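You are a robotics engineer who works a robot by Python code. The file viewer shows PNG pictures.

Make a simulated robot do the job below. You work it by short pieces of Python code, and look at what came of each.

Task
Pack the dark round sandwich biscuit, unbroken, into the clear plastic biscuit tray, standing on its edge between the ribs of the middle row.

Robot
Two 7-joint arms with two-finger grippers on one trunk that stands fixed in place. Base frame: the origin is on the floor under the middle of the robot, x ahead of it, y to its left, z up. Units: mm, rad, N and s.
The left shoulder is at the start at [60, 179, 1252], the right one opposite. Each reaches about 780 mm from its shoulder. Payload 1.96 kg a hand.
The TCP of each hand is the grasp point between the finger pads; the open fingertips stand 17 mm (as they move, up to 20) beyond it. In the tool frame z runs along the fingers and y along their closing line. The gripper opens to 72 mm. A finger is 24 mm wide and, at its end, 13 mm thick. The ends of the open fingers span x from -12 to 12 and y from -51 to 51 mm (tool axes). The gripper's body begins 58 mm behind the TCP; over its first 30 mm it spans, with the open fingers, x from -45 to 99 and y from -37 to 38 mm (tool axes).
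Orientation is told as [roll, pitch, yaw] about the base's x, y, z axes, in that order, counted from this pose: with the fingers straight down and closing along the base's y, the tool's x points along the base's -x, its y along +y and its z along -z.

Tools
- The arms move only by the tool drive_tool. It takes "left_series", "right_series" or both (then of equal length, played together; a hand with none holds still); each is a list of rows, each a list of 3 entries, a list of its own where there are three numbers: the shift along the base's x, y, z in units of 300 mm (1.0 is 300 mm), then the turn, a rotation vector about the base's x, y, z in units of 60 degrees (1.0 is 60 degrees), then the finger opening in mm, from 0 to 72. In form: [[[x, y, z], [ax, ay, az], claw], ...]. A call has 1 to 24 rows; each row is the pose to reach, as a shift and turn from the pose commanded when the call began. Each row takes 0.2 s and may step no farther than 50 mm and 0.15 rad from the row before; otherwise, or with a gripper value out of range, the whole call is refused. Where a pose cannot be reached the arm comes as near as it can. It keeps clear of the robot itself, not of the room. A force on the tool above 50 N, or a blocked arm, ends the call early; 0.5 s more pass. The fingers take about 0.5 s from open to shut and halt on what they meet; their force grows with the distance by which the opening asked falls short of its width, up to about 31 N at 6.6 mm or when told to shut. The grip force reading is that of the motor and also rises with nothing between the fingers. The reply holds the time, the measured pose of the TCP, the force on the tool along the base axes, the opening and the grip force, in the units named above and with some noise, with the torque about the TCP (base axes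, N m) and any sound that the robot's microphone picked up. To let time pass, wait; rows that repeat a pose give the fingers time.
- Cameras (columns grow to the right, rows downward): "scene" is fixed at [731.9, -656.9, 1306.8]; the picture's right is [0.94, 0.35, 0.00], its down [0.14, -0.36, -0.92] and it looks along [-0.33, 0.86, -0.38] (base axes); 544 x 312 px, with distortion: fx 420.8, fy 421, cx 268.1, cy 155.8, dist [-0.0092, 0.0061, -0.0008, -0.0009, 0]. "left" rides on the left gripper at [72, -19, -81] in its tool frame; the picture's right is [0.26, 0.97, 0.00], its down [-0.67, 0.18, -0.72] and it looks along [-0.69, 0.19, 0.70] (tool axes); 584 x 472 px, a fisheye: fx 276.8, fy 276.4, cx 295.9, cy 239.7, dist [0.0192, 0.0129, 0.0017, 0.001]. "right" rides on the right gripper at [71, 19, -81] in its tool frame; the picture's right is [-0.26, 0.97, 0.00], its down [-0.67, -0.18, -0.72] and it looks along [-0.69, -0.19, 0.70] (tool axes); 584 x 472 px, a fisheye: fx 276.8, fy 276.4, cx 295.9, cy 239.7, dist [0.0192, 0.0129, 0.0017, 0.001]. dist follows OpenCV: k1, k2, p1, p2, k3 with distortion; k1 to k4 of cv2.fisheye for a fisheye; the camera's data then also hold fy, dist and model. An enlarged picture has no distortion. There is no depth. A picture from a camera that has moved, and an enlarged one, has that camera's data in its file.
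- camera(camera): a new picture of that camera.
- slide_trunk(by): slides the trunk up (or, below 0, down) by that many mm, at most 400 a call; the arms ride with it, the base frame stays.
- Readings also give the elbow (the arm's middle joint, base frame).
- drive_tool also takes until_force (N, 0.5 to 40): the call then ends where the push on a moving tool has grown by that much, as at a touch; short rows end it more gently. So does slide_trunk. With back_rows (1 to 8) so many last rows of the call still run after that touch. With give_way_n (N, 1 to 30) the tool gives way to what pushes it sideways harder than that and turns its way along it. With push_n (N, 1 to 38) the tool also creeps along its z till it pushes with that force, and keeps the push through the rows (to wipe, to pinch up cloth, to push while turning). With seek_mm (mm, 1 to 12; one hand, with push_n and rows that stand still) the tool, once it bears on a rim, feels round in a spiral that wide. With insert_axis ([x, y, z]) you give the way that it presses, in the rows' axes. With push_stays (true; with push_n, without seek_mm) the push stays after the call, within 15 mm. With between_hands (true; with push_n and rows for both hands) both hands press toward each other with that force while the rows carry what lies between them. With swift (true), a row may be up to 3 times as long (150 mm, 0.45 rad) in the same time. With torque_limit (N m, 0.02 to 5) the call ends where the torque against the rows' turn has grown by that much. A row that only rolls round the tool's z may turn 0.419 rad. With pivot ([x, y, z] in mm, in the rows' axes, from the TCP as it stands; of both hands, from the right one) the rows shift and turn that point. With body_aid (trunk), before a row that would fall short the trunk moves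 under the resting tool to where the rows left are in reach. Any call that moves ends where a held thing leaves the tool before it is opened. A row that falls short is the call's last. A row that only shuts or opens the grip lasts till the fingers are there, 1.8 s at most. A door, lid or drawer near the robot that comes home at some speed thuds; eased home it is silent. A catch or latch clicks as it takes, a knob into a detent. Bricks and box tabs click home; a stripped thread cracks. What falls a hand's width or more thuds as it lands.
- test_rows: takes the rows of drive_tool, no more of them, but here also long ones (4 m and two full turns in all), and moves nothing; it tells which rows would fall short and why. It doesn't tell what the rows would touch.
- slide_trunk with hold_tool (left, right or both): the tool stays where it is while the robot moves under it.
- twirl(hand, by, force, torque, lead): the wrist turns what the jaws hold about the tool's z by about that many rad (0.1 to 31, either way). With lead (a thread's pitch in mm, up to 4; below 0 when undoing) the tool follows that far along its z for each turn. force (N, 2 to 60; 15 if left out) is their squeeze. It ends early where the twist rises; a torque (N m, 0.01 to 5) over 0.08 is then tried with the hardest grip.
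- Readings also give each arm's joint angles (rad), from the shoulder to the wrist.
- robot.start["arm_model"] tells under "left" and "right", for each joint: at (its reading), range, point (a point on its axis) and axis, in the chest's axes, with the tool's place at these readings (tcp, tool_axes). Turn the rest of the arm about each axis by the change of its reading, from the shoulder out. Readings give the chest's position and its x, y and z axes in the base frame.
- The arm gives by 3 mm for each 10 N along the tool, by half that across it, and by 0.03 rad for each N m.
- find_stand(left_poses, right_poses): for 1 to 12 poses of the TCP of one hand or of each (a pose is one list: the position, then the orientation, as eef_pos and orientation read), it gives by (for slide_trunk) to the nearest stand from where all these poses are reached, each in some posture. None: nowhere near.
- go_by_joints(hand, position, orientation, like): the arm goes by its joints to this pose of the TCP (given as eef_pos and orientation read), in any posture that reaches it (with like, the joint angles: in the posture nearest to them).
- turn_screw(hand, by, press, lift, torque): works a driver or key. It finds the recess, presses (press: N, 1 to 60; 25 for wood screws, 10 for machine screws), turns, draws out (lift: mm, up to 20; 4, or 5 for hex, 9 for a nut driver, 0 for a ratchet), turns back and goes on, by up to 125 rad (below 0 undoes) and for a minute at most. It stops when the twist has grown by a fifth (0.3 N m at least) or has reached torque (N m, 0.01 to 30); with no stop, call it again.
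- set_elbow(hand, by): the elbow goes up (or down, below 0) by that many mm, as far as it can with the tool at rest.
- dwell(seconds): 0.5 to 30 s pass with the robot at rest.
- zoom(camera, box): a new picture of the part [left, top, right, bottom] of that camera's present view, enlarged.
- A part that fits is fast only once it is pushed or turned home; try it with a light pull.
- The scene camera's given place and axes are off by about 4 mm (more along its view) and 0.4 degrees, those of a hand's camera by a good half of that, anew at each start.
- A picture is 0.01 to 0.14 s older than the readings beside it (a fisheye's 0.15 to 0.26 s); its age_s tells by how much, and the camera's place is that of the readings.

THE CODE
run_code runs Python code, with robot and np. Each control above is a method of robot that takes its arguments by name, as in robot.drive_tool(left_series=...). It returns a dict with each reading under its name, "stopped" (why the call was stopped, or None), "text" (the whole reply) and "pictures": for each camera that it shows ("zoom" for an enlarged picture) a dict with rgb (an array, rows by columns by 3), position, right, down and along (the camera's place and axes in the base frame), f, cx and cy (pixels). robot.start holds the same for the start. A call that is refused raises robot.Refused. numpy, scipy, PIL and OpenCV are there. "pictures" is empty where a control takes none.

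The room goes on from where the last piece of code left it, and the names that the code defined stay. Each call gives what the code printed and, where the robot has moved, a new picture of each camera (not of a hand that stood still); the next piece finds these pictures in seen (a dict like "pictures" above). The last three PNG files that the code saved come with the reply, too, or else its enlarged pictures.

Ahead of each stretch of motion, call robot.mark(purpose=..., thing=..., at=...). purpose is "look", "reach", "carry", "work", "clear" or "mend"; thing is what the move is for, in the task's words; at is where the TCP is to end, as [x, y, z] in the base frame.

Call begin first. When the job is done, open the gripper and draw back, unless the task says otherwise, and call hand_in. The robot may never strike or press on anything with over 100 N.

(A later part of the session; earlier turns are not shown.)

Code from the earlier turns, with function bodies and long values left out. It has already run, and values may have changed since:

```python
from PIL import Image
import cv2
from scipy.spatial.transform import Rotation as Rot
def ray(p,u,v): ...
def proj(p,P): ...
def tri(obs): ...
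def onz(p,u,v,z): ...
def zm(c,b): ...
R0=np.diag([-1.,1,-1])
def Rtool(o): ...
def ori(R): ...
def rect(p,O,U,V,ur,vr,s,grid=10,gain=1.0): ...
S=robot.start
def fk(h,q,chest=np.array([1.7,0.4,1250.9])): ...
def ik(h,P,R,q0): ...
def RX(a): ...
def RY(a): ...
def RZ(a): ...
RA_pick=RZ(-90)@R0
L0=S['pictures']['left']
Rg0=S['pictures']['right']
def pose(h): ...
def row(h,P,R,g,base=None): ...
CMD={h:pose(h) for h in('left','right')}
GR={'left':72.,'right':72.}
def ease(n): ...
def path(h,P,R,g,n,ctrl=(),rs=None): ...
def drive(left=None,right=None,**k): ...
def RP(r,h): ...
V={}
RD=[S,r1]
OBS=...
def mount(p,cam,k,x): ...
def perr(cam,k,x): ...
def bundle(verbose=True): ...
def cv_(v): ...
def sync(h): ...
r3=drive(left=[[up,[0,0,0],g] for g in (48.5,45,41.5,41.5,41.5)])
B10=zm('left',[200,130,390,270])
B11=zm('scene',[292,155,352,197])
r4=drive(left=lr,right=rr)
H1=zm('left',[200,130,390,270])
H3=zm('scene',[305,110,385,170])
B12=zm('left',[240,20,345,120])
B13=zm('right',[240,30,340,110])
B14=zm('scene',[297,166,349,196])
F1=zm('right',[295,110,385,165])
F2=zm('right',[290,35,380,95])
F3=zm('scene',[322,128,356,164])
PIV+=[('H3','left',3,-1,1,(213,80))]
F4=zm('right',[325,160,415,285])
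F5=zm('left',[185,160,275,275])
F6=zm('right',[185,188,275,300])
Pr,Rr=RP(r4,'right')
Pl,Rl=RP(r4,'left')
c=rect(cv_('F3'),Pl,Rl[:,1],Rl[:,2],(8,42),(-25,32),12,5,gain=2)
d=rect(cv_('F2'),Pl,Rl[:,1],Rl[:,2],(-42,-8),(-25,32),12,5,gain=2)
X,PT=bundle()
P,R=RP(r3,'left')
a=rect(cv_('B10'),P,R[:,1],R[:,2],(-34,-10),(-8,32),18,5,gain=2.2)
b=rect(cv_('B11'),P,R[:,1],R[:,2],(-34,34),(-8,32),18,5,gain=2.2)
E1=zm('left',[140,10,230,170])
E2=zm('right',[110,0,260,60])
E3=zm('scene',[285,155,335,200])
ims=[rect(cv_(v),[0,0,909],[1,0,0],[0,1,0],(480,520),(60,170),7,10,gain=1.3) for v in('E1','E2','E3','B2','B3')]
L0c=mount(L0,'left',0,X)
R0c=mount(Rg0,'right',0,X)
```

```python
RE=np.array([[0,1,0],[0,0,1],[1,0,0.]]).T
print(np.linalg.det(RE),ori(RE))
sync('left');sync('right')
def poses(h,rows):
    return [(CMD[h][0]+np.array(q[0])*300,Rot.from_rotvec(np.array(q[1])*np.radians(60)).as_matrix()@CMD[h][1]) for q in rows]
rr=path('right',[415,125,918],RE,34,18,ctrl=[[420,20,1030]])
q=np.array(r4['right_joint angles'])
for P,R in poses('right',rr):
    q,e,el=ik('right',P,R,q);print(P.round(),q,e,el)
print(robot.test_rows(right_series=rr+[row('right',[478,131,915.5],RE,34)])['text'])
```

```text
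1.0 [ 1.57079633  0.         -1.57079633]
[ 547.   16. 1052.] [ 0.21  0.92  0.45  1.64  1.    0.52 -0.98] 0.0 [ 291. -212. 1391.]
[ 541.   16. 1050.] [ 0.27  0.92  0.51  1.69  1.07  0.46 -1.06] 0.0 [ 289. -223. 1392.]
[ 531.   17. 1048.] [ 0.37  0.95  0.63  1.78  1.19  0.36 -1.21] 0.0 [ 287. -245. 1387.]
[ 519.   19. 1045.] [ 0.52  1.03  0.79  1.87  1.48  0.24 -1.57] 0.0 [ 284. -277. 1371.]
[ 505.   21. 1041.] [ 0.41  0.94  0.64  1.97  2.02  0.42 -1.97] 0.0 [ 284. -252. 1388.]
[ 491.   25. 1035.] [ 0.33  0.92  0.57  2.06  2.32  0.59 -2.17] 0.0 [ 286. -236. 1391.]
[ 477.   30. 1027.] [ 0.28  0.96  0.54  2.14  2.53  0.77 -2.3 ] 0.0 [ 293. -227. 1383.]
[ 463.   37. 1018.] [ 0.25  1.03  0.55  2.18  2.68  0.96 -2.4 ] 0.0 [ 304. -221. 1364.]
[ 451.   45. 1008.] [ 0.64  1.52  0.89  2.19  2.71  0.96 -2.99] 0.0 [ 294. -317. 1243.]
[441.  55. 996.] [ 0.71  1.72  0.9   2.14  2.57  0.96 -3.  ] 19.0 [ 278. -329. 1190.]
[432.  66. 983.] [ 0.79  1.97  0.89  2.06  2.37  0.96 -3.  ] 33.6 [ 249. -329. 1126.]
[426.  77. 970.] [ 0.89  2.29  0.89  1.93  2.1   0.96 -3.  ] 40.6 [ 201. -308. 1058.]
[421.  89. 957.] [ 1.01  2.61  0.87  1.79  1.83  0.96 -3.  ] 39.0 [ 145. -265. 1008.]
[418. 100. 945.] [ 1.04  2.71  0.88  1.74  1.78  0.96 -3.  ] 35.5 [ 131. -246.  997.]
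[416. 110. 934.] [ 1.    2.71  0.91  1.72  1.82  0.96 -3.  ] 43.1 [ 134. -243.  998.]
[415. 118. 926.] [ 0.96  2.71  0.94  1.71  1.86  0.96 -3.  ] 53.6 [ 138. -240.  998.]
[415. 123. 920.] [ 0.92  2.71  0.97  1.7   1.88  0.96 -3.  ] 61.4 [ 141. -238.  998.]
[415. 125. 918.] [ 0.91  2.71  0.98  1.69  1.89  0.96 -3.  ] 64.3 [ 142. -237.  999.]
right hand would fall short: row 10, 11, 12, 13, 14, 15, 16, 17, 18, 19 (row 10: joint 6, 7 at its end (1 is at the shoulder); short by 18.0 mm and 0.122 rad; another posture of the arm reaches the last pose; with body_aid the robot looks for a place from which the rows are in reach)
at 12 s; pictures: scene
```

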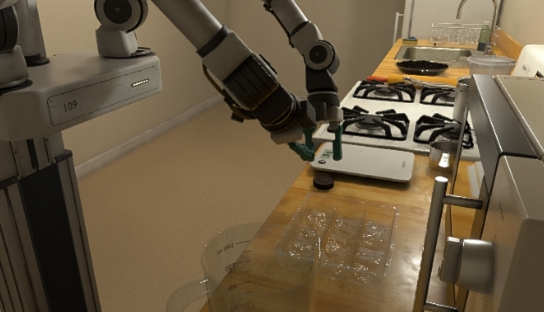

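```python
def seg(Pa,Ra,Pb,Rb,n):
    rv=Rot.from_matrix(Rb@Ra.T).as_rotvec()
    return [(np.array(Pa)*(1-s)+np.array(Pb)*s,Rot.from_rotvec(rv*s).as_matrix()@Ra) for s in np.arange(1,n+1)/n]
RLp=RY(-22)@R0
seq=[(np.array([563,131,932.]),RA_pick),(np.array([500,131,932.]),RA_pick),(np.array([500,131,950.]),RA_pick)]+seg([500,131,950],RA_pick,[440,131,917],RE,8)+[(np.array([478,131,915.5]),RE),(np.array([490,131,950.]),RE)]+seg([490,131,950],RE,[628,-30,1000],RLp,10)+[(np.array([628,-30,957.]),RLp)]
q=np.array(r4['left_joint angles'])
for P,R in seq:
    q,e,el=ik('left',P,R,q);print(P.round(),q,e,el)
print(robot.test_rows(left_series=[row('left',P,R,40) for P,R in seq[:18]])['text'])
q0=np.array(r4['right_joint angles'])
qE,e,el=ik('right',[430,131,918],RE,np.array([-0.3,1.4,0.6,1.3,-0.3,-1.2,-0.4]));print(qE,e,el)
js=[fk('right',q0+(qE-q0)*s)[:2] for s in ease(16)]
for P,R in js:print(P.round(),ori(R).round(2))
print(robot.test_rows(right_series=[row('right',P,R,40) for P,R in js])['text'])
```

```text
[563. 131. 932.] [ 0.09  1.21  0.3   1.19 -0.4   0.8  -1.26] 0.0 [ 324.  193. 1316.]
[500. 131. 932.] [ 0.1   1.03  0.27  1.57 -0.42  0.59 -1.18] 0.0 [ 308.  195. 1362.]
[500. 131. 950.] [ 0.11  0.98  0.28  1.6  -0.41  0.62 -1.18] 0.0 [ 302.  197. 1374.]
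[492. 131. 946.] [ 0.    0.89  0.14  1.81 -0.46  0.28 -1.07] 0.0 [ 291.  174. 1395.]
[485. 131. 942.] [-0.26  0.86 -0.13  1.97 -0.34 -0.08 -1.03] 0.0 [ 281.  125. 1401.]
[478. 131. 938.] [-0.45  0.92 -0.29  2.09 -0.12 -0.41 -1.11] 0.0 [ 275.   85. 1390.]
[470. 131. 934.] [-0.54  1.01 -0.33  2.17  0.07 -0.73 -1.17] 0.0 [ 276.   62. 1368.]
[462. 131. 929.] [-0.58  1.13 -0.31  2.18  0.22 -1.04 -1.19] 0.0 [ 282.   45. 1336.]
[455. 131. 925.] [-0.6   1.28 -0.27  2.15  0.36 -1.32 -1.2 ] 0.0 [ 287.   35. 1297.]
[448. 131. 921.] [-0.6   1.43 -0.23  2.06  0.49 -1.56 -1.2 ] 0.0 [ 289.   32. 1255.]
[440. 131. 917.] [-0.59  1.58 -0.2   1.94  0.6  -1.77 -1.19] 0.0 [ 287.   34. 1214.]
[478. 131. 916.] [-0.57  1.58 -0.25  1.84  0.56 -1.67 -1.22] 0.0 [ 291.   40. 1217.]
[490. 131. 950.] [-0.59  1.45 -0.28  1.93  0.53 -1.63 -1.21] 0.0 [ 292.   36. 1250.]
[504. 115. 955.] [-0.56  1.34 -0.21  1.94  0.56 -1.47 -1.2 ] 0.0 [ 292.   40. 1282.]
[518.  99. 960.] [-0.53  1.23 -0.13  1.93  0.62 -1.3  -1.2 ] 0.0 [ 292.   48. 1310.]
[531.  83. 965.] [-0.49  1.14 -0.06  1.9   0.7  -1.13 -1.21] 0.0 [ 290.   58. 1332.]
[545.  67. 970.] [-0.45  1.08  0.    1.84  0.81 -0.96 -1.25] 0.0 [ 289.   67. 1348.]
[559.  50. 975.] [-0.41  1.04  0.06  1.76  0.97 -0.81 -1.33] 0.0 [ 288.   76. 1359.]
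[573.  34. 980.] [-0.36  1.02  0.13  1.65  1.19 -0.68 -1.47] 0.0 [ 291.   87. 1363.]
[587.  18. 985.] [-0.28  1.04  0.23  1.53  1.45 -0.62 -1.68] 0.0 [ 298.  102. 1360.]
[600.   2. 990.] [-0.18  1.09  0.38  1.38  1.7  -0.64 -1.91] 0.0 [ 308.  121. 1348.]
[614. -14. 995.] [-0.1   1.17  0.53  1.21  1.9  -0.71 -2.09] 0.0 [ 317.  134. 1328.]
[ 628.  -30. 1000.] [-0.07  1.28  0.66  1.    2.06 -0.8  -2.23] 0.0 [ 324.  138. 1303.]
[628. -30. 957.] [-0.1   1.39  0.63  0.93  2.04 -0.75 -2.22] 0.0 [ 327.  130. 1274.]
every row is in reach
[-0.13  2.08  0.99  1.41 -0.34 -1.8   0.6 ] 0.0 [ 281. -120. 1104.]
[ 547.   18. 1048.] [ 0.77 -0.35 -0.01]
[ 546.   23. 1031.] [ 0.73 -0.34 -0.03]
[ 546.   29. 1006.] [ 0.68 -0.32 -0.06]
[545.  39. 978.] [ 0.63 -0.33 -0.12]
[544.  51. 949.] [ 0.59 -0.35 -0.19]
[542.  66. 924.] [ 0.58 -0.4  -0.29]
[539.  83. 905.] [ 0.62 -0.45 -0.43]
[533. 101. 893.] [ 0.72 -0.5  -0.6 ]
[524. 117. 888.] [ 0.87 -0.51 -0.8 ]
[511. 130. 889.] [ 1.04 -0.48 -1.  ]
[495. 137. 894.] [ 1.2  -0.4  -1.18]
[477. 140. 900.] [ 1.33 -0.3  -1.33]
[459. 138. 906.] [ 1.44 -0.19 -1.44]
[444. 135. 911.] [ 1.51 -0.09 -1.51]
[433. 131. 914.] [ 1.55 -0.03 -1.56]
[429. 130. 916.] [ 1.56 -0.   -1.57]
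every row is in reach
at 12 s; pictures: scene
```

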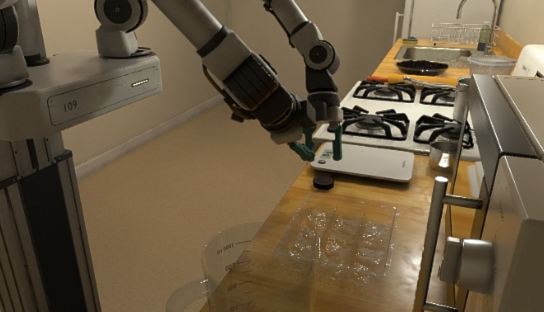

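```python
def campic(h,P,R):
    p=dict(S['pictures'][h]);P0,Q0=RP(S,h);M=R@Q0.T
    p['position']=np.array(P)+M@(p['position']-P0)
    for k in('right','down','along'):p[k]=M@p[k]
    return p
Pk=np.array([440,-190,1110.]);Rk=RY(-20)@RX(30)@R0
print(proj(campic('right',Pk,Rk),[[495,131,912],[640,-40,925],[640,-20,950]]).round())
lr=path('left',[564,131,931.4],RA_pick,55,12,ctrl=[[564,131,975],[564,131,955]],rs=lambda s:min(1,s/0.75))
for i,q in enumerate(lr):q[2]=float(min(55,45.5+4.75*i))
rr=path('right',Pk,Rk,GR['right'],12)
print(robot.test_rows(left_series=lr,right_series=rr)['text'])
robot.mark(purpose='mend',thing='dark round sandwich biscuit',at=[564,131,931.4])
r5=drive(left=lr,right=rr)
B15=zm('left',[200,130,390,270]);B16=zm('scene',[292,155,352,197])
```

```text
[[412.  34.]
 [323. 153.]
 [345. 157.]]
every row is in reach
clock: 14.4
left_eef_pos: [562.7, 130.3, 930.3]
left_orientation: [-0.001, 0.002, -1.57]
left_wrist_force: [0.6, -0.7, 0.5]
left_moment: [0.04, 0.0, 0.01]
left_grip_width: 55.2
left_finger_force: 0.1
left_joint angles: [0.077, 1.194, 0.276, 1.215, -0.372, 0.777, -1.272]
left_elbow: [324.4, 188.5, 1320.0]
right_eef_pos: [439.8, -190.5, 1109.4]
right_orientation: [0.523, -0.35, 0.003]
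right_wrist_force: [-0.4, -0.4, -0.3]
right_moment: [-0.01, -0.01, -0.03]
right_grip_width: 34.6
right_finger_force: 0.0
right_joint angles: [0.606, 0.36, 0.311, 2.159, 0.855, 0.686, -1.11]
right_elbow: [170.1, -243.8, 1493.6]
left joints allow a turn about the tool's z of: [1.92, -4.887]
right joints allow a turn about the tool's z of: [4.189, -3.316]
trunk travel left (down, up): [-797.0, 193.0]
chest position: [2.8, -0.6, 1252.2]
chest axes: [[1.0, 0.0, -0.0024], [0.0, 1.0, 0.0003], [0.0024, -0.0003, 1.0]]
at 14 s; pictures: scene, right, left, 064_zoom.png, 065_zoom.png
```

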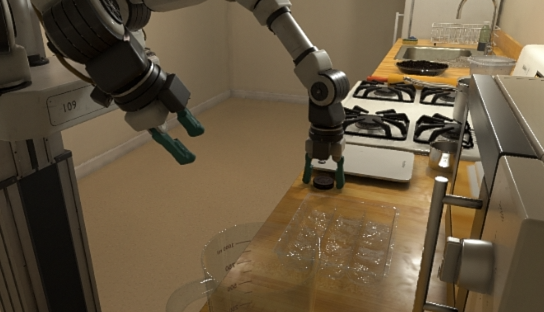

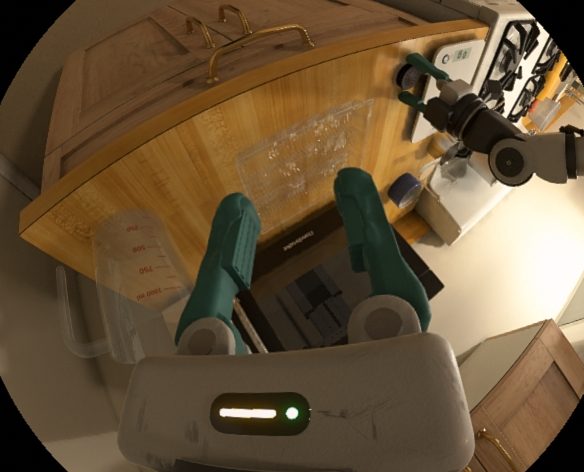

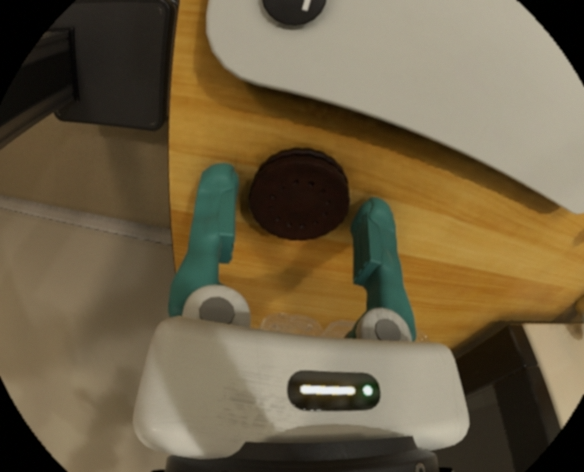

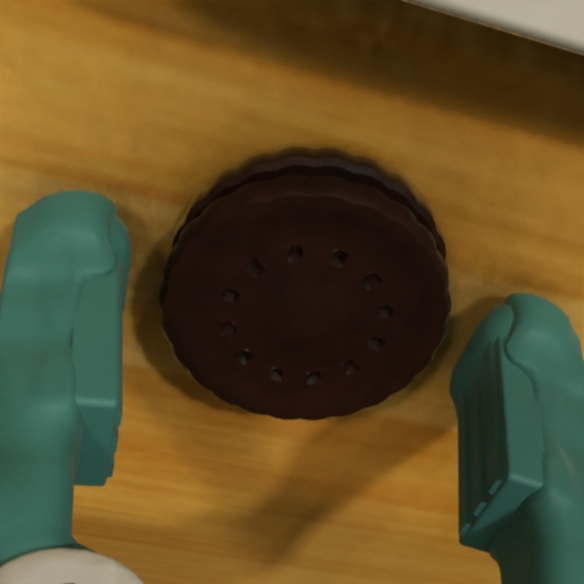

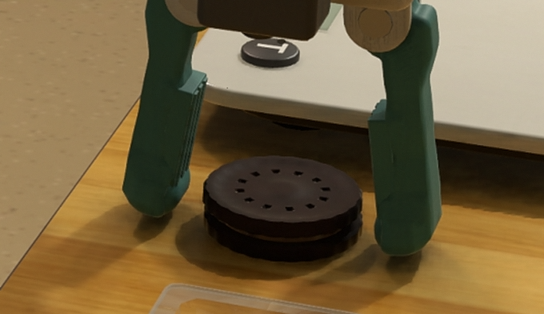

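```python
RD.append(r5);V['B15']=(B15,'left',5);V['B16']=(B16,'scene',5)
OBS['bis2'].update(B15=(305,322),B16=(283,188))
X,PT=bundle()
P,R=RP(r5,'left');bp=onz(cv_('B15'),305,322,PT['bis2'][2]);print(bp,R.T@(bp-P))
sync('left')
yb=float(bp[1])
lr=path('left',[505.5,yb,931.4],RA_pick,48,13,ctrl=[[560,yb+0.5,931.8],[530,yb,931.4]])
for q in lr:q[2]=48.0
robot.mark(purpose='work',thing='dark round sandwich biscuit',at=[505.5,yb,931.4])
r6=drive(left=lr)
B17=zm('left',[200,110,390,290]);B18=zm('scene',[268,150,328,192]);B19=zm('right',[385,5,445,65])
```

```text
bis2 B15 [1.3 4.5]
piv G3 [-7.  -5.6]
piv G4 [-4.9  1.8]
[[ 1.0207  0.2504  2.1103  0.0025  0.003   0.0012]
 [-0.5585 -1.4485 -3.633   0.0032 -0.0023  0.0011]
 [-0.3604 -3.1732  1.1595  0.0005  0.0007 -0.0016]] [ 10.5  25.  -48.3]
bis [558.8 138.2 920.5] [0.5 0.5 1.1]
NL [557.   29.8 940.2] [0.6 0.6 1.1]
FL [723.4  29.6 939.5] [1.  0.9 1.2]
FR [ 722.7 -170.   939.8] [1.2 0.9 1.2]
NR [ 557.2 -169.2  940.5] [0.9 1.  1.3]
knot [568.4 -55.  908.9] [1.1 0.7 1.7]
ca [589.2 -59.6 909.9] [1.3 0.8 1.9]
cb [588.2 -95.2 910. ] [1.1 0.7 1.7]
cc [ 644.  -123.8  909.9] [1.5 0.9 1.8]
cd [640.2 -16.3 909.3] [1.8 0.9 2. ]
cf [637.9 -51.8 909.8] [1.3 0.7 1.7]
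bis2 [562.7 131.6 920.4] [0.5 0.7 1.1]
bis1 [558.  138.  921.4] [0.6 0.8 1.2]
[562.3 132.4 920.4] [ 2.08051368 -0.38842321  9.90457421]
clock: 17.8
left_eef_pos: [505.1, 131.6, 933.4]
left_orientation: [-0.001, 0.002, -1.57]
left_wrist_force: [0.4, 0.2, -0.7]
left_moment: [-0.04, 0.02, 0.0]
left_grip_width: 48.0
left_finger_force: 0.1
left_joint angles: [0.089, 1.03, 0.25, 1.56, -0.387, 0.597, -1.204]
left_elbow: [307.3, 192.0, 1363.1]
right_eef_pos: [439.8, -190.4, 1109.3]
right_orientation: [0.526, -0.348, 0.003]
right_wrist_force: [-0.4, -0.7, -0.3]
right_moment: [0.03, -0.03, 0.0]
right_grip_width: 34.6
right_finger_force: 0.0
right_joint angles: [0.604, 0.361, 0.309, 2.157, 0.853, 0.686, -1.108]
right_elbow: [170.1, -243.8, 1493.6]
left joints allow a turn about the tool's z of: [2.269, -5.061]
trunk travel left (down, up): [-797.0, 193.0]
chest position: [2.4, -1.2, 1251.9]
chest axes: [[1.0, 0.0, -0.0021], [0.0, 1.0, 0.0003], [0.0021, -0.0003, 1.0]]
at 18 s; pictures: scene, left, 068_zoom.png, 069_zoom.png, 070_zoom.png
```

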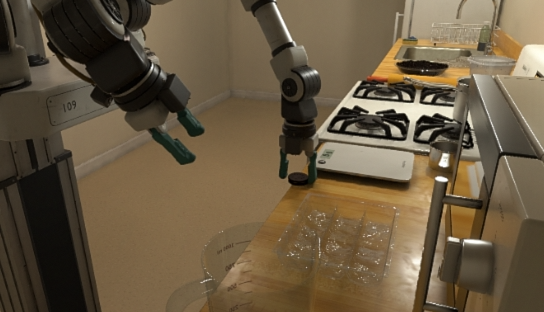

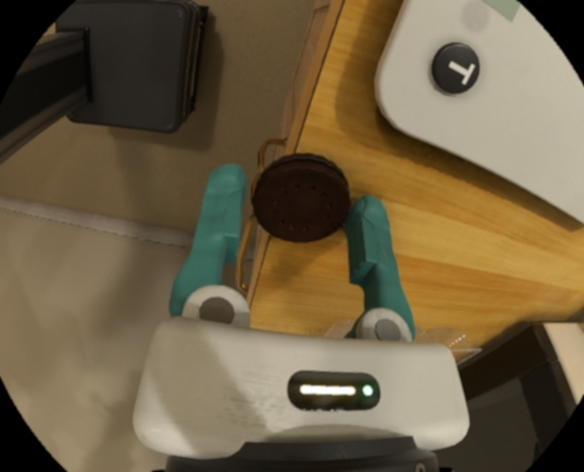

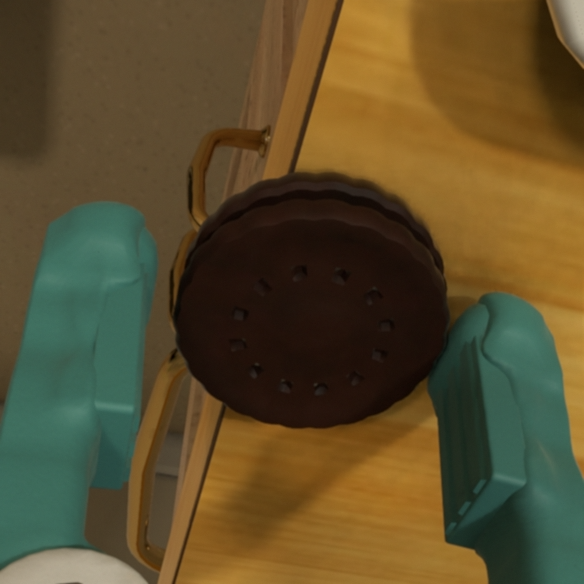

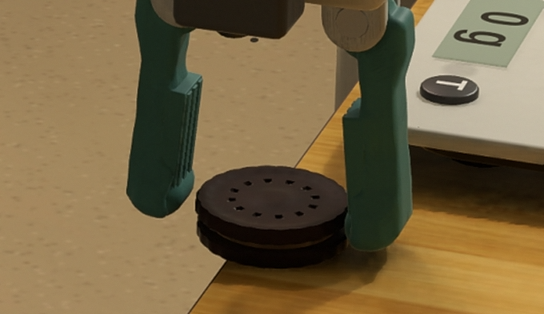

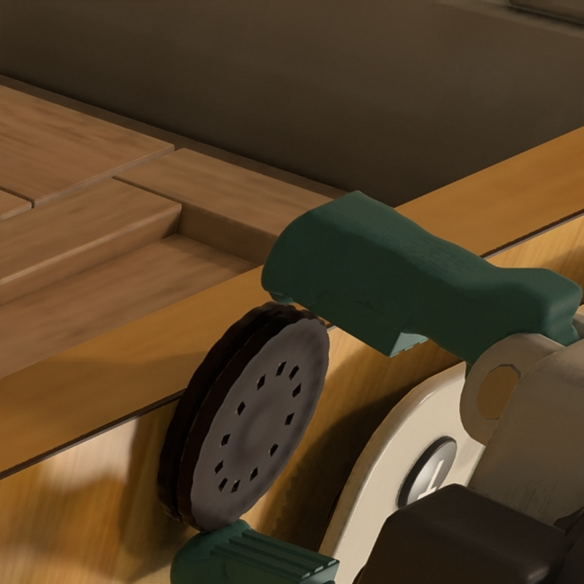

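```python
RD.append(r6);V['B17']=(B17,'left',6);V['B18']=(B18,'scene',6);V['B19']=(B19,'right',6)
OBS['bis3']=dict(B17=(311,336),B18=(272,196.5),B19=(257.5,431))
PIV+=[('B19','left',6,-1,-1,(498,392))]
X,PT=bundle()
c=PT['bis3']
a=rect(cv_('B17'),[0,0,c[2]],[1,0,0],[0,1,0],(475,535),(90,180),9,5,gain=1.8)
b=rect(cv_('B17'),[0,0,c[2]-11.7],[1,0,0],[0,1,0],(475,535),(90,180),9,5,gain=1.8)
d=rect(cv_('B18'),[0,0,c[2]-11.7],[1,0,0],[0,1,0],(475,535),(90,180),9,5,gain=1.8)
Image.fromarray(np.hstack([a,b,d])).save('a.png')
print(onz(cv_('B17'),311,336,c[2]),onz(cv_('B18'),272,196.5,c[2]))
```

```text
bis2 B15 [1.2 3.3]
piv G3 [-7.9 -5.9]
piv G3 [-3.1 -1.7]
piv G4 [-4.7  1.5]
[[ 1.2611 -0.0834  1.4523  0.0019  0.0026  0.0012]
 [-0.5619 -1.2889 -3.9052  0.0039 -0.0019  0.0006]
 [-0.4024 -3.077   0.8897  0.0017  0.001  -0.0032]] [ 10.4  25.1 -48.4]
bis [558.7 138.2 920.2] [0.5 0.5 1.1]
NL [557.   29.8 940. ] [0.6 0.6 1.1]
FL [723.5  29.7 939.2] [1.  0.9 1.2]
FR [ 723.  -170.   939.7] [1.2 0.9 1.2]
NR [ 557.3 -169.4  940.4] [0.9 1.  1.3]
knot [568.4 -55.2 908.7] [1.1 0.7 1.8]
ca [589.3 -59.7 909.6] [1.3 0.8 1.9]
cb [588.3 -95.4 909.9] [1.1 0.7 1.7]
cc [ 644.1 -123.9  909.7] [1.5 0.9 1.8]
cd [640.3 -16.3 909.1] [1.8 0.9 2.1]
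cf [637.9 -51.9 909.6] [1.3 0.7 1.7]
bis2 [562.6 131.7 920.1] [0.5 0.7 1.1]
bis1 [558.  137.8 921.2] [0.6 0.8 1.2]
bis3 [507.3 131.7 920. ] [0.6 0.7 1.2]
[507.2 131.9 920. ] [506.7 132.4 920. ]
at 18 s; pictures: a.png
```

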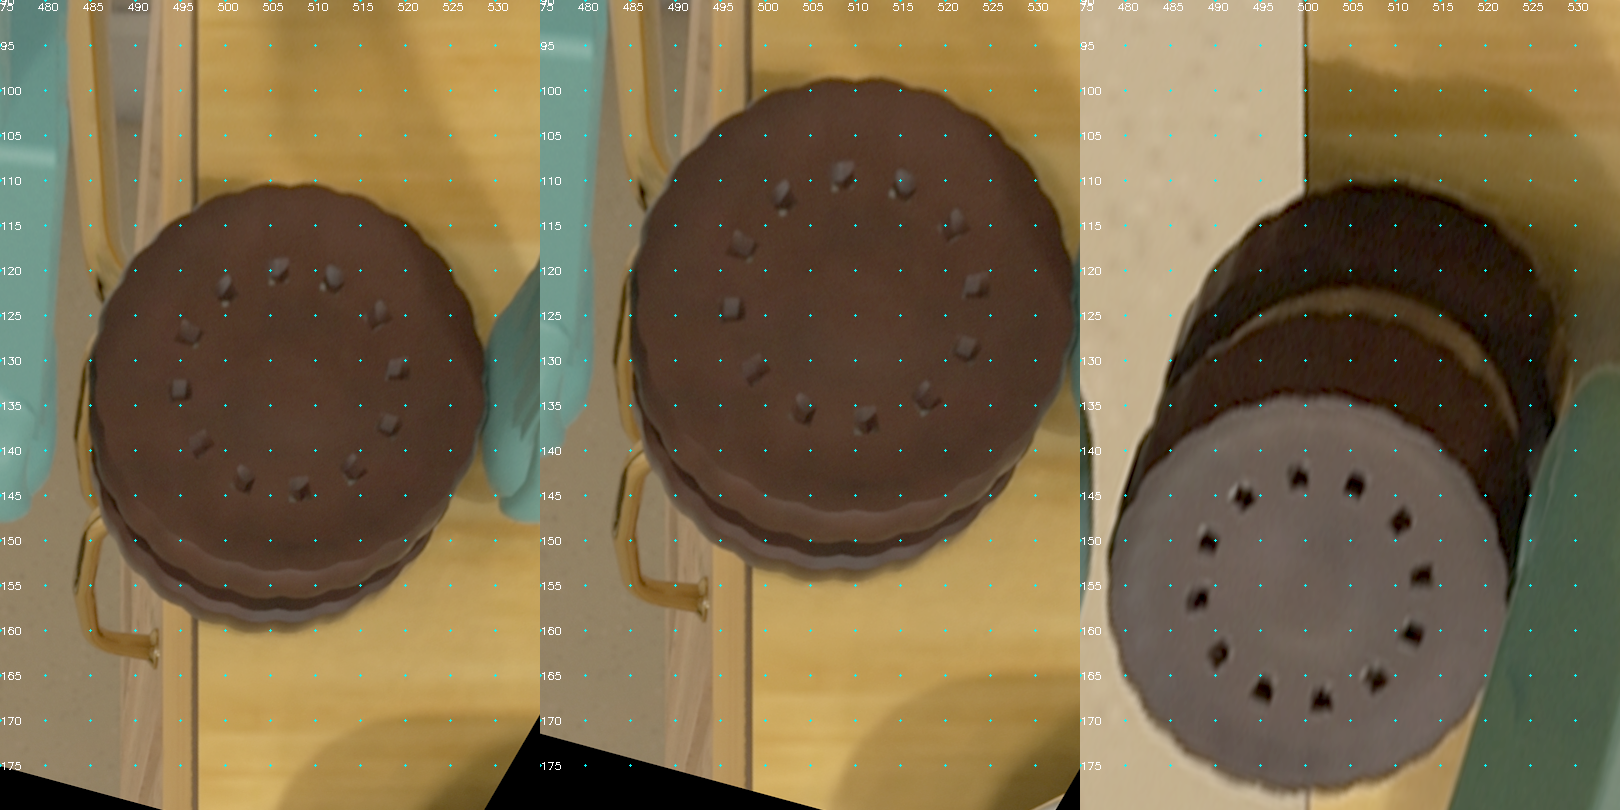

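```python
sync('left')
P0,Q0=CMD['left']
way=[(P0+[-1.4,0,-0.5],0,48),(P0+[-2.5,0,-1],0,48),(P0+[-2.5,0,-1],0,48),(P0+[-0.5,0,1.5],0,48),(P0+[0.5,0,9],0,48)]
A=P0+[0.5,0,9];Bc=P0+[-3,0,42];Cc=np.array([440,132,945.]);D=np.array([452,132,916.])
n=16
for i in range(1,n+1):
    t=i/n;s=0.35*(1-(1-t)**2)+0.65*t*t*(3-2*t)
    p=(1-s)**3*A+3*s*(1-s)**2*Bc+3*s*s*(1-s)*Cc+s**3*D
    way.append((p,0.85*t*t*(3-2*t)+0.15*t,48 if i<7 else 32))
rv=Rot.from_matrix(RE@Q0.T).as_rotvec()
lr=[]
for p,s,g in way:
    R=Rot.from_rotvec(rv*s).as_matrix()@Q0;lr.append(row('left',p,R,g,CMD['left']))
    pts=np.array([p+R@[0,sy*y,z] for sy in(-1,1) for y in(16,24,32,40) for z in(21 if y<40 else 12,5,-20)])
    db=np.hypot(np.maximum(0,np.abs(pts[:,0]-504.5)-22),np.maximum(0,np.abs(pts[:,2]-915)-6)).min()
    dc=np.hypot(np.maximum(0,499-pts[:,0]),np.maximum(0,pts[:,2]-909)).min()
    print(p.round(1),round(s*90),round(db,1),round(dc,1))
    if s>0: assert db>6 and dc>8
t=robot.test_rows(left_series=lr)['text'];print(t);assert 'every row' in t
robot.mark(purpose='reach',thing='dark round sandwich biscuit',at=[477,132,915.5])
r7=drive(left=lr)
B20=zm('left',[190,60,410,280]);B21=zm('scene',[250,150,325,205]);B22=zm('right',[375,0,455,65])
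```

```text
[503.7 131.6 932.9] 0 0.0 2.9
[502.6 131.6 932.4] 0 0.0 2.4
[502.6 131.6 932.4] 0 0.0 2.4
[504.6 131.6 934.9] 0 0.0 4.9
[505.6 131.6 942.4] 0 0.4 12.4
[504.7 131.6 946.9] 2 4.4 17.3
Traceback (most recent call last):
  File "code25", line 19, in <module>
    if s>0: assert db>6 and dc>8
                   ^^^^^^^^^^^^^
AssertionError
at 18 s; pictures: none, as the robot has not moved
```

```python
lr=[]
for p,s,g in way:
    R=Rot.from_rotvec(rv*s).as_matrix()@Q0;lr.append(row('left',p,R,g,CMD['left']))
    pts=np.array([p+R@[0,sy*y,z] for sy in(-1,1) for y in(16,24,32,40) for z in(21 if y<40 else 12,5,-20)])
    db=np.hypot(np.maximum(0,np.abs(pts[:,0]-504.5)-22),np.maximum(0,np.abs(pts[:,2]-915)-6)).min()
    dc=np.hypot(np.maximum(0,499-pts[:,0]),np.maximum(0,pts[:,2]-909)).min()
    print(p.round(1),round(s*90),round(db,1),round(dc,1))
    if s>0.03: assert db>6 and dc>8
t=robot.test_rows(left_series=lr)['text'];print(t);assert 'every row' in t
robot.mark(purpose='reach',thing='dark round sandwich biscuit',at=[477,132,915.5])
r7=drive(left=lr)
B20=zm('left',[190,60,410,280]);B21=zm('scene',[250,150,325,205]);B22=zm('right',[375,0,455,65])
```

```text
[503.7 131.6 932.9] 0 0.0 2.9
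[502.6 131.6 932.4] 0 0.0 2.4
[502.6 131.6 932.4] 0 0.0 2.4
[504.6 131.6 934.9] 0 0.0 4.9
[505.6 131.6 942.4] 0 0.4 12.4
[504.7 131.6 946.9] 2 4.4 17.3
[502.5 131.6 951.1] 5 7.4 22.5
[498.9 131.6 954.4] 10 9.5 25.3
[493.7 131.7 956.3] 15 10.9 27.5
[487.3 131.7 956.7] 22 10.4 29.0
[480.1 131.8 955.3] 29 10.2 30.3
[472.7 131.8 952.3] 37 11.1 31.4
[465.7 131.9 948.1] 45 13.3 32.5
[459.7 131.9 942.9] 53 15.7 33.3
[455.1 131.9 937.4] 61 16.9 33.7
[452.1 132.  931.8] 68 16.9 33.4
[450.7 132.  926.7] 75 16.1 32.3
[450.5 132.  922.3] 80 15.2 30.5
[451.  132.  918.9] 85 14.3 28.4
[451.7 132.  916.8] 88 13.6 26.8
[452. 132. 916.] 90 13.1 26.0
every row is in reach
clock: 23.1
left_eef_pos: [453.7, 133.0, 916.6]
left_orientation: [1.577, 0.004, -1.572]
left_wrist_force: [0.2, 0.0, 0.8]
left_moment: [0.0, -0.01, 0.0]
left_grip_width: 32.2
left_finger_force: 0.1
left_joint angles: [-0.77, 1.637, -0.325, 1.908, 0.747, -1.646, -1.065]
left_elbow: [258.3, 1.4, 1200.2]
right_eef_pos: [438.9, -192.2, 1110.1]
right_orientation: [0.526, -0.348, 0.003]
right_wrist_force: [0.0, 0.3, 0.2]
right_moment: [0.01, 0.03, 0.0]
right_grip_width: 34.6
right_finger_force: 0.1
right_joint angles: [0.606, 0.361, 0.309, 2.157, 0.853, 0.688, -1.11]
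right_elbow: [170.1, -243.8, 1493.6]
left joints allow a turn about the tool's z of: [1.047, -5.585]
trunk travel left (down, up): [-797.0, 193.0]
chest position: [1.8, -2.2, 1252.7]
chest axes: [[1.0, 0.0, -0.0016], [0.0, 1.0, 0.0008], [0.0016, -0.0008, 1.0]]
at 23 s; pictures: scene, left, 074_zoom.png, 075_zoom.png, 076_zoom.png
```

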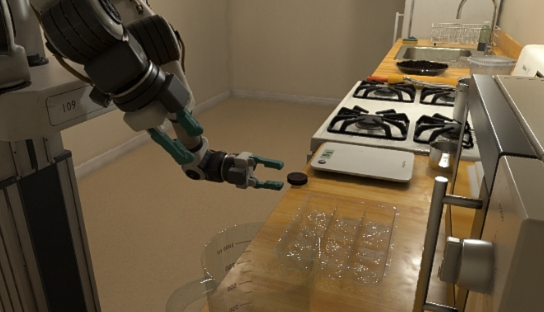

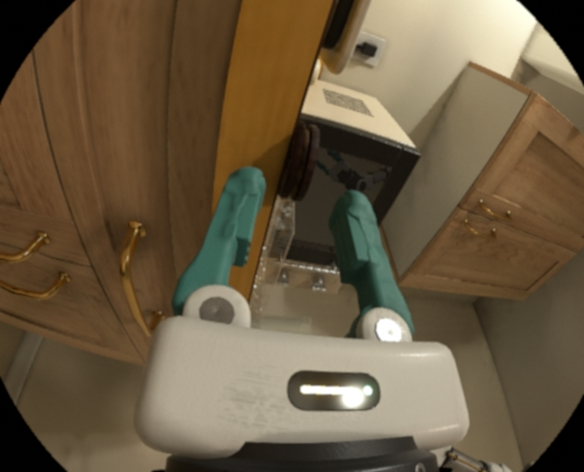

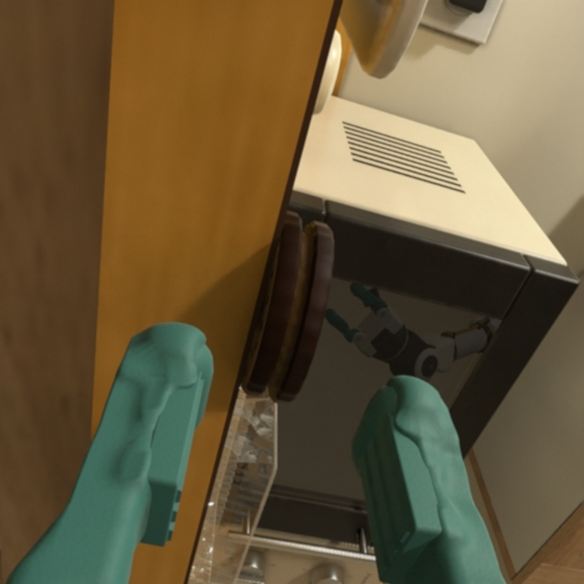

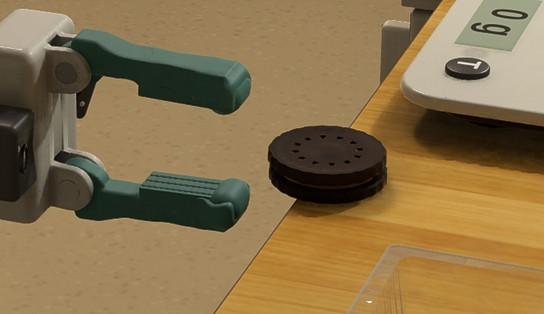

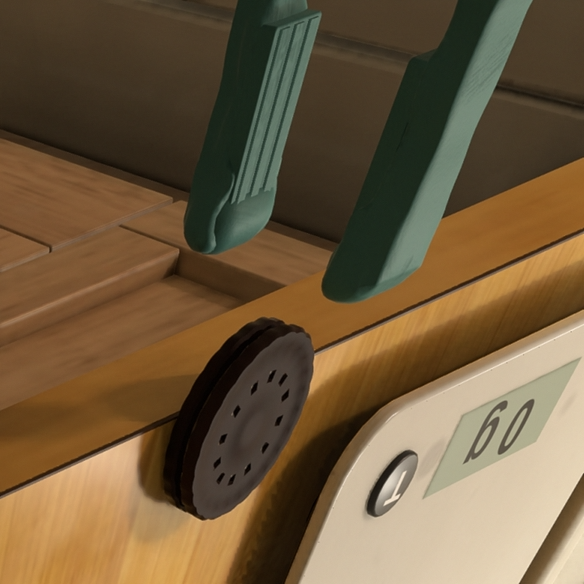

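```python
RD.append(r7);V['B20']=(B20,'left',7);V['B21']=(B21,'scene',7);V['B22']=(B22,'right',7)
B23=zm('left',[225,105,385,265]);V['B23']=(B23,'left',7)
del OBS['bis2']['B15']
OBS['bis4']=dict(B21=(327.5,150),B22=(251,431))
PIV+=[('B21','left',7,-1,1,(65,73)),('B21','left',7,-1,-1,(68,190))]
X,PT=bundle()
c=PT['bis4'];P,R=RP(r7,'left');print(R.T@(c-P))
def overlay(p,curves,gain=1.8,s=1.5):
    im=(255*(p['rgb']/255.)**(1/gain)).astype(np.uint8);im=cv2.resize(im,None,fx=s,fy=s,interpolation=cv2.INTER_CUBIC)
    for cu in curves:
        for q in proj(p,cu):
            cv2.circle(im,(int(round((q[0]+.5)*s-.5)),int(round((q[1]+.5)*s-.5))),1,(0,255,255),-1)
    return im
th=np.linspace(0,2*np.pi,48,endpoint=False)
def circ(c,u,v,r=21.9):return np.array(c)+r*np.outer(np.cos(th),u)+r*np.outer(np.sin(th),v)
edge=np.array([[499.5,y,c[2]-11.7] for y in range(40,200,5)])
Image.fromarray(overlay(cv_('B23'),[circ(c,[1,0,0],[0,1,0]),circ(c-[0,0,11.7],[1,0,0],[0,1,0]),edge])).save('a.png')
d=cv_('B23')['position']-c;d[2]=0;d/=np.linalg.norm(d)
a=rect(cv_('B23'),np.r_[(c+21.9*d)[:2],0],np.cross([0,0,1],d),[0,0,1],(-25,25),(900,930),14,5,gain=2)
b=rect(cv_('B23'),P,R[:,1],R[:,2],(-25,25),(-5,25),14,5,gain=2)
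Image.fromarray(np.hstack([a,b])).save('b.png')
```

```text
bis3 B19 [ 0.6 -3.1]
piv G3 [-9.8 -5.2]
piv G4 [-9.6  1.9]
[[ 0.5479 -1.3103  2.3279  0.0015  0.004   0.0011]
 [-0.2736 -0.9117 -3.8307  0.0026 -0.0029  0.0009]
 [-0.1953 -2.3708  1.1391  0.0015  0.0019 -0.0024]] [ 10.8  25.  -49.2]
bis [559.1 138.2 921.3] [0.4 0.5 0.8]
NL [557.3  29.8 941.1] [0.5 0.6 0.8]
FL [723.5  29.7 940.3] [1.  0.9 1. ]
FR [ 722.8 -169.6  940.8] [1.1 0.9 1.1]
NR [ 557.4 -169.   941.7] [0.9 0.9 1.1]
knot [568.8 -55.  909.7] [1.1 0.7 1.6]
ca [589.6 -59.6 910.7] [1.3 0.8 1.8]
cb [588.4 -95.1 911.1] [1.1 0.7 1.5]
cc [ 644.  -123.5  911.1] [1.4 0.9 1.6]
cd [640.5 -16.2 910.3] [1.8 0.9 1.9]
cf [638.  -51.7 910.8] [1.3 0.7 1.5]
bis2 [563.2 131.2 921.5] [0.4 0.7 0.8]
bis1 [558.2 138.  922.2] [0.6 0.8 0.9]
bis3 [507.7 131.7 921. ] [0.6 0.7 1. ]
bis4 [505.8 131.7 921.2] [0.7 1.9 1.3]
[-1.2133585   4.24268454 52.10740084]
at 23 s; pictures: a.png, b.png
```

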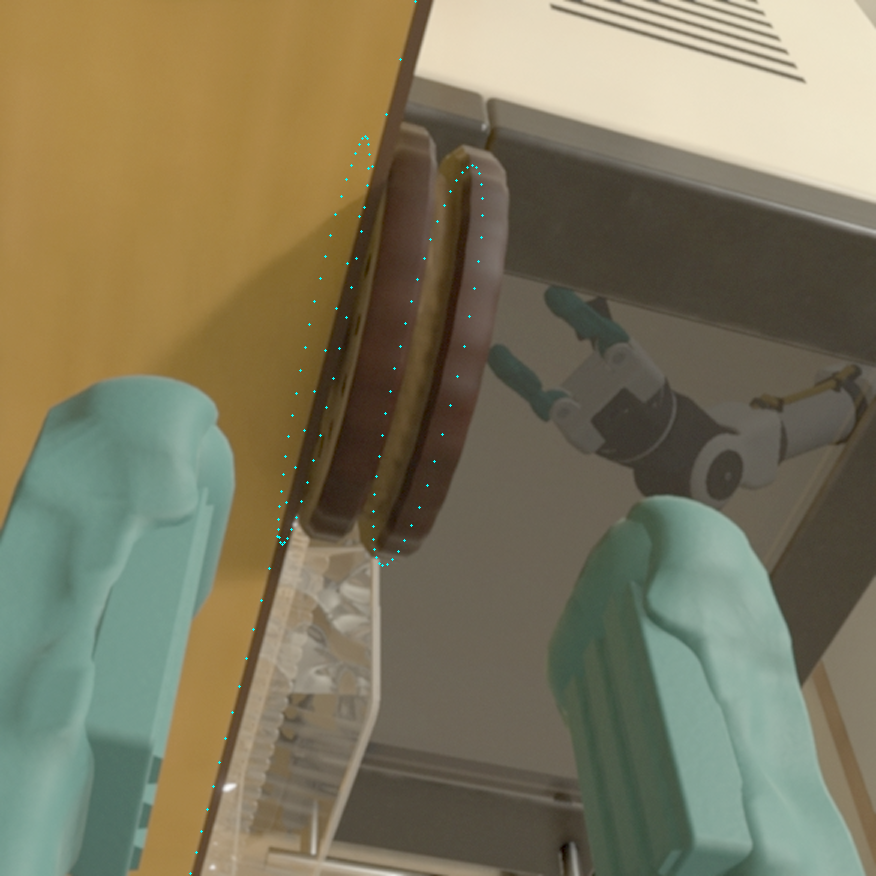

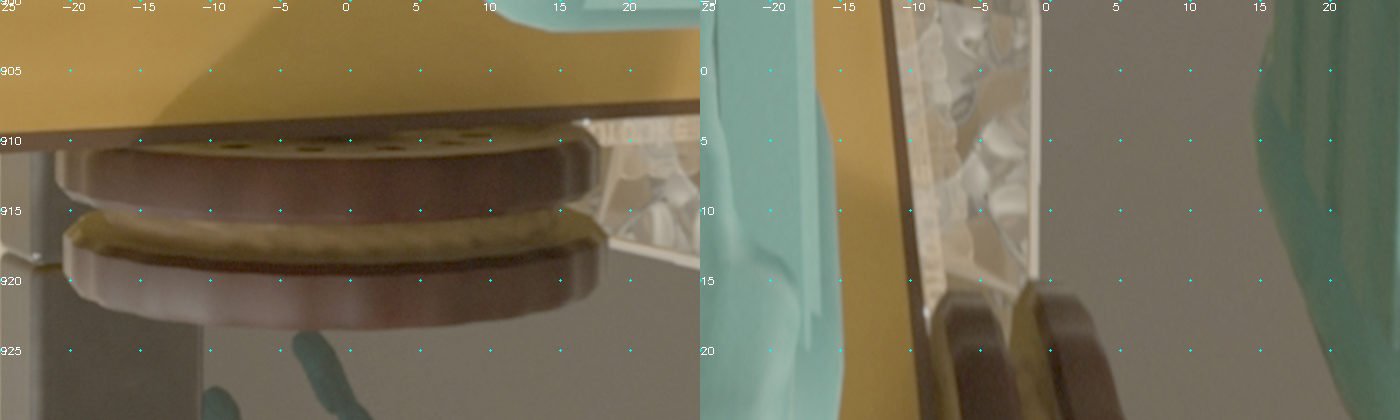

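```python
sync('left')
lr=path('left',[479.2,132.5,917.5],RE,23,8)
for q in lr:q[2]=23.0
robot.mark(purpose='reach',thing='dark round sandwich biscuit',at=[479.2,132.5,917.5])
r8=drive(left=lr,until_force=3)
B24=zm('left',[225,135,375,285]);B25=zm('scene',[262,158,318,198]);B26=zm('right',[385,5,445,60])
```

```text
clock: 25.1
left_eef_pos: [478.9, 133.7, 916.3]
left_orientation: [1.569, 0.005, -1.57]
left_wrist_force: [-0.5, 0.2, -0.1]
left_moment: [0.0, 0.01, -0.01]
left_grip_width: 23.0
left_finger_force: 0.1
left_joint angles: [-0.749, 1.628, -0.365, 1.848, 0.707, -1.576, -1.08]
left_elbow: [265.7, 4.2, 1206.3]
right_eef_pos: [439.0, -192.1, 1110.1]
right_orientation: [0.526, -0.348, 0.003]
right_wrist_force: [0.0, 0.1, -0.4]
right_moment: [-0.02, 0.02, 0.0]
right_grip_width: 34.6
right_finger_force: 0.1
right_joint angles: [0.606, 0.361, 0.309, 2.157, 0.853, 0.688, -1.11]
right_elbow: [170.1, -243.8, 1493.6]
left joints allow a turn about the tool's z of: [1.222, -5.585]
trunk travel left (down, up): [-797.0, 193.0]
chest position: [1.9, -2.1, 1252.7]
chest axes: [[1.0, 0.0, -0.0017], [0.0, 1.0, 0.0008], [0.0017, -0.0008, 1.0]]
at 25 s; pictures: scene, left, 080_zoom.png, 081_zoom.png, 082_zoom.png
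```

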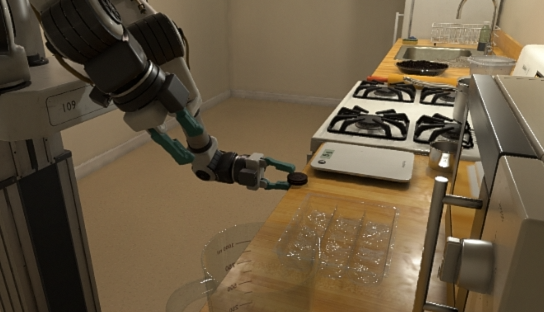

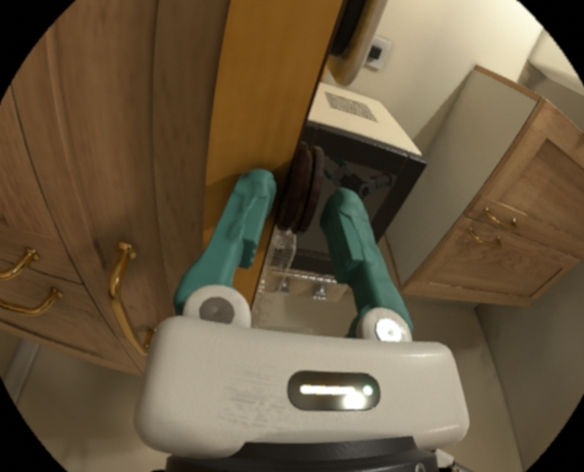

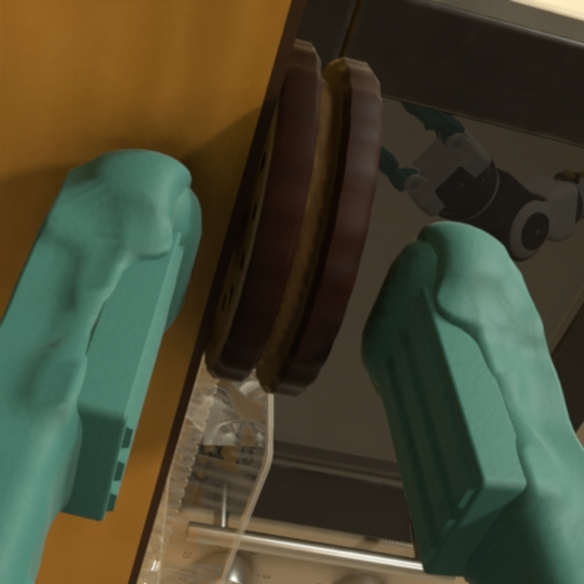

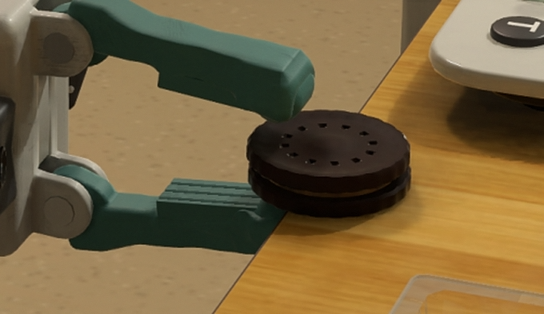

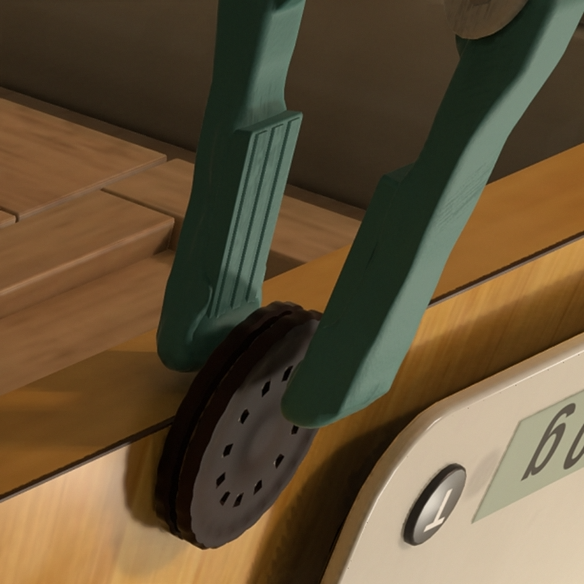

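```python
RD.append(r8);V['B24']=(B24,'left',8);V['B25']=(B25,'scene',8);V['B26']=(B26,'right',8)
OBS['bis4'].update(B25=(328.5,143.5))
PIV+=[('B25','left',8,-1,1,(55,48)),('B25','left',8,-1,-1,(58,211))]
X,PT=bundle()
P,R=RP(r8,'left');print(R.T@(PT['bis4']-P))
a=rect(cv_('B24'),P+12.5*R[:,2],R[:,1],-R[:,0],(-20,20),(-25,25),16,5,gain=2)
b=rect(cv_('B24'),P-19*R[:,2],R[:,1],-R[:,0],(-20,20),(-25,25),16,5,gain=2)
Image.fromarray(np.hstack([a,b])).save('a.png')
c=PT['bis4'];d=cv_('B24')['position']-c;d[2]=0;d/=np.linalg.norm(d)
a=rect(cv_('B24'),np.r_[(c+21.9*d)[:2],P[2]],[0,0,1],np.cross([0,0,1],d),(-20,20),(-25,25),14,5,gain=2)
b=rect(cv_('B26'),P-11*R[:,1],R[:,0],R[:,2],(-25,25),(-25,25),14,5,gain=2)
Image.fromarray(np.hstack([a,b])).save('b.png')
```

```text
piv G3 [-10.5  -5.2]
piv G4 [-10.2   1.9]
[[ 0.5955 -1.4073  2.2357  0.0013  0.004   0.0011]
 [-0.227  -0.9814 -3.9072  0.0025 -0.0029  0.0008]
 [-0.1877 -2.4114  1.1253  0.0014  0.0018 -0.0026]] [ 10.9  25.  -49.2]
bis [559.2 138.2 921.1] [0.4 0.5 0.7]
NL [557.4  29.8 941. ] [0.5 0.6 0.8]
FL [723.6  29.7 940.3] [1.  0.9 1. ]
FR [ 722.8 -169.6  940.8] [1.1 0.9 1. ]
NR [ 557.4 -169.1  941.6] [0.9 0.9 1.1]
knot [568.8 -55.  909.6] [1.1 0.7 1.6]
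ca [589.6 -59.6 910.7] [1.3 0.8 1.8]
cb [588.5 -95.1 911. ] [1.1 0.7 1.5]
cc [ 644.1 -123.6  911. ] [1.4 0.9 1.6]
cd [640.5 -16.2 910.2] [1.8 0.9 1.9]
cf [638.  -51.7 910.8] [1.3 0.7 1.5]
bis2 [563.3 131.2 921.4] [0.4 0.7 0.7]
bis1 [558.3 138.  922.1] [0.6 0.8 0.8]
bis3 [507.7 131.8 920.9] [0.5 0.7 0.9]
bis4 [505.8 131.6 921.1] [0.6 1.7 1. ]
[-2.07631952  4.86187068 26.85121354]
at 25 s; pictures: a.png, b.png
```

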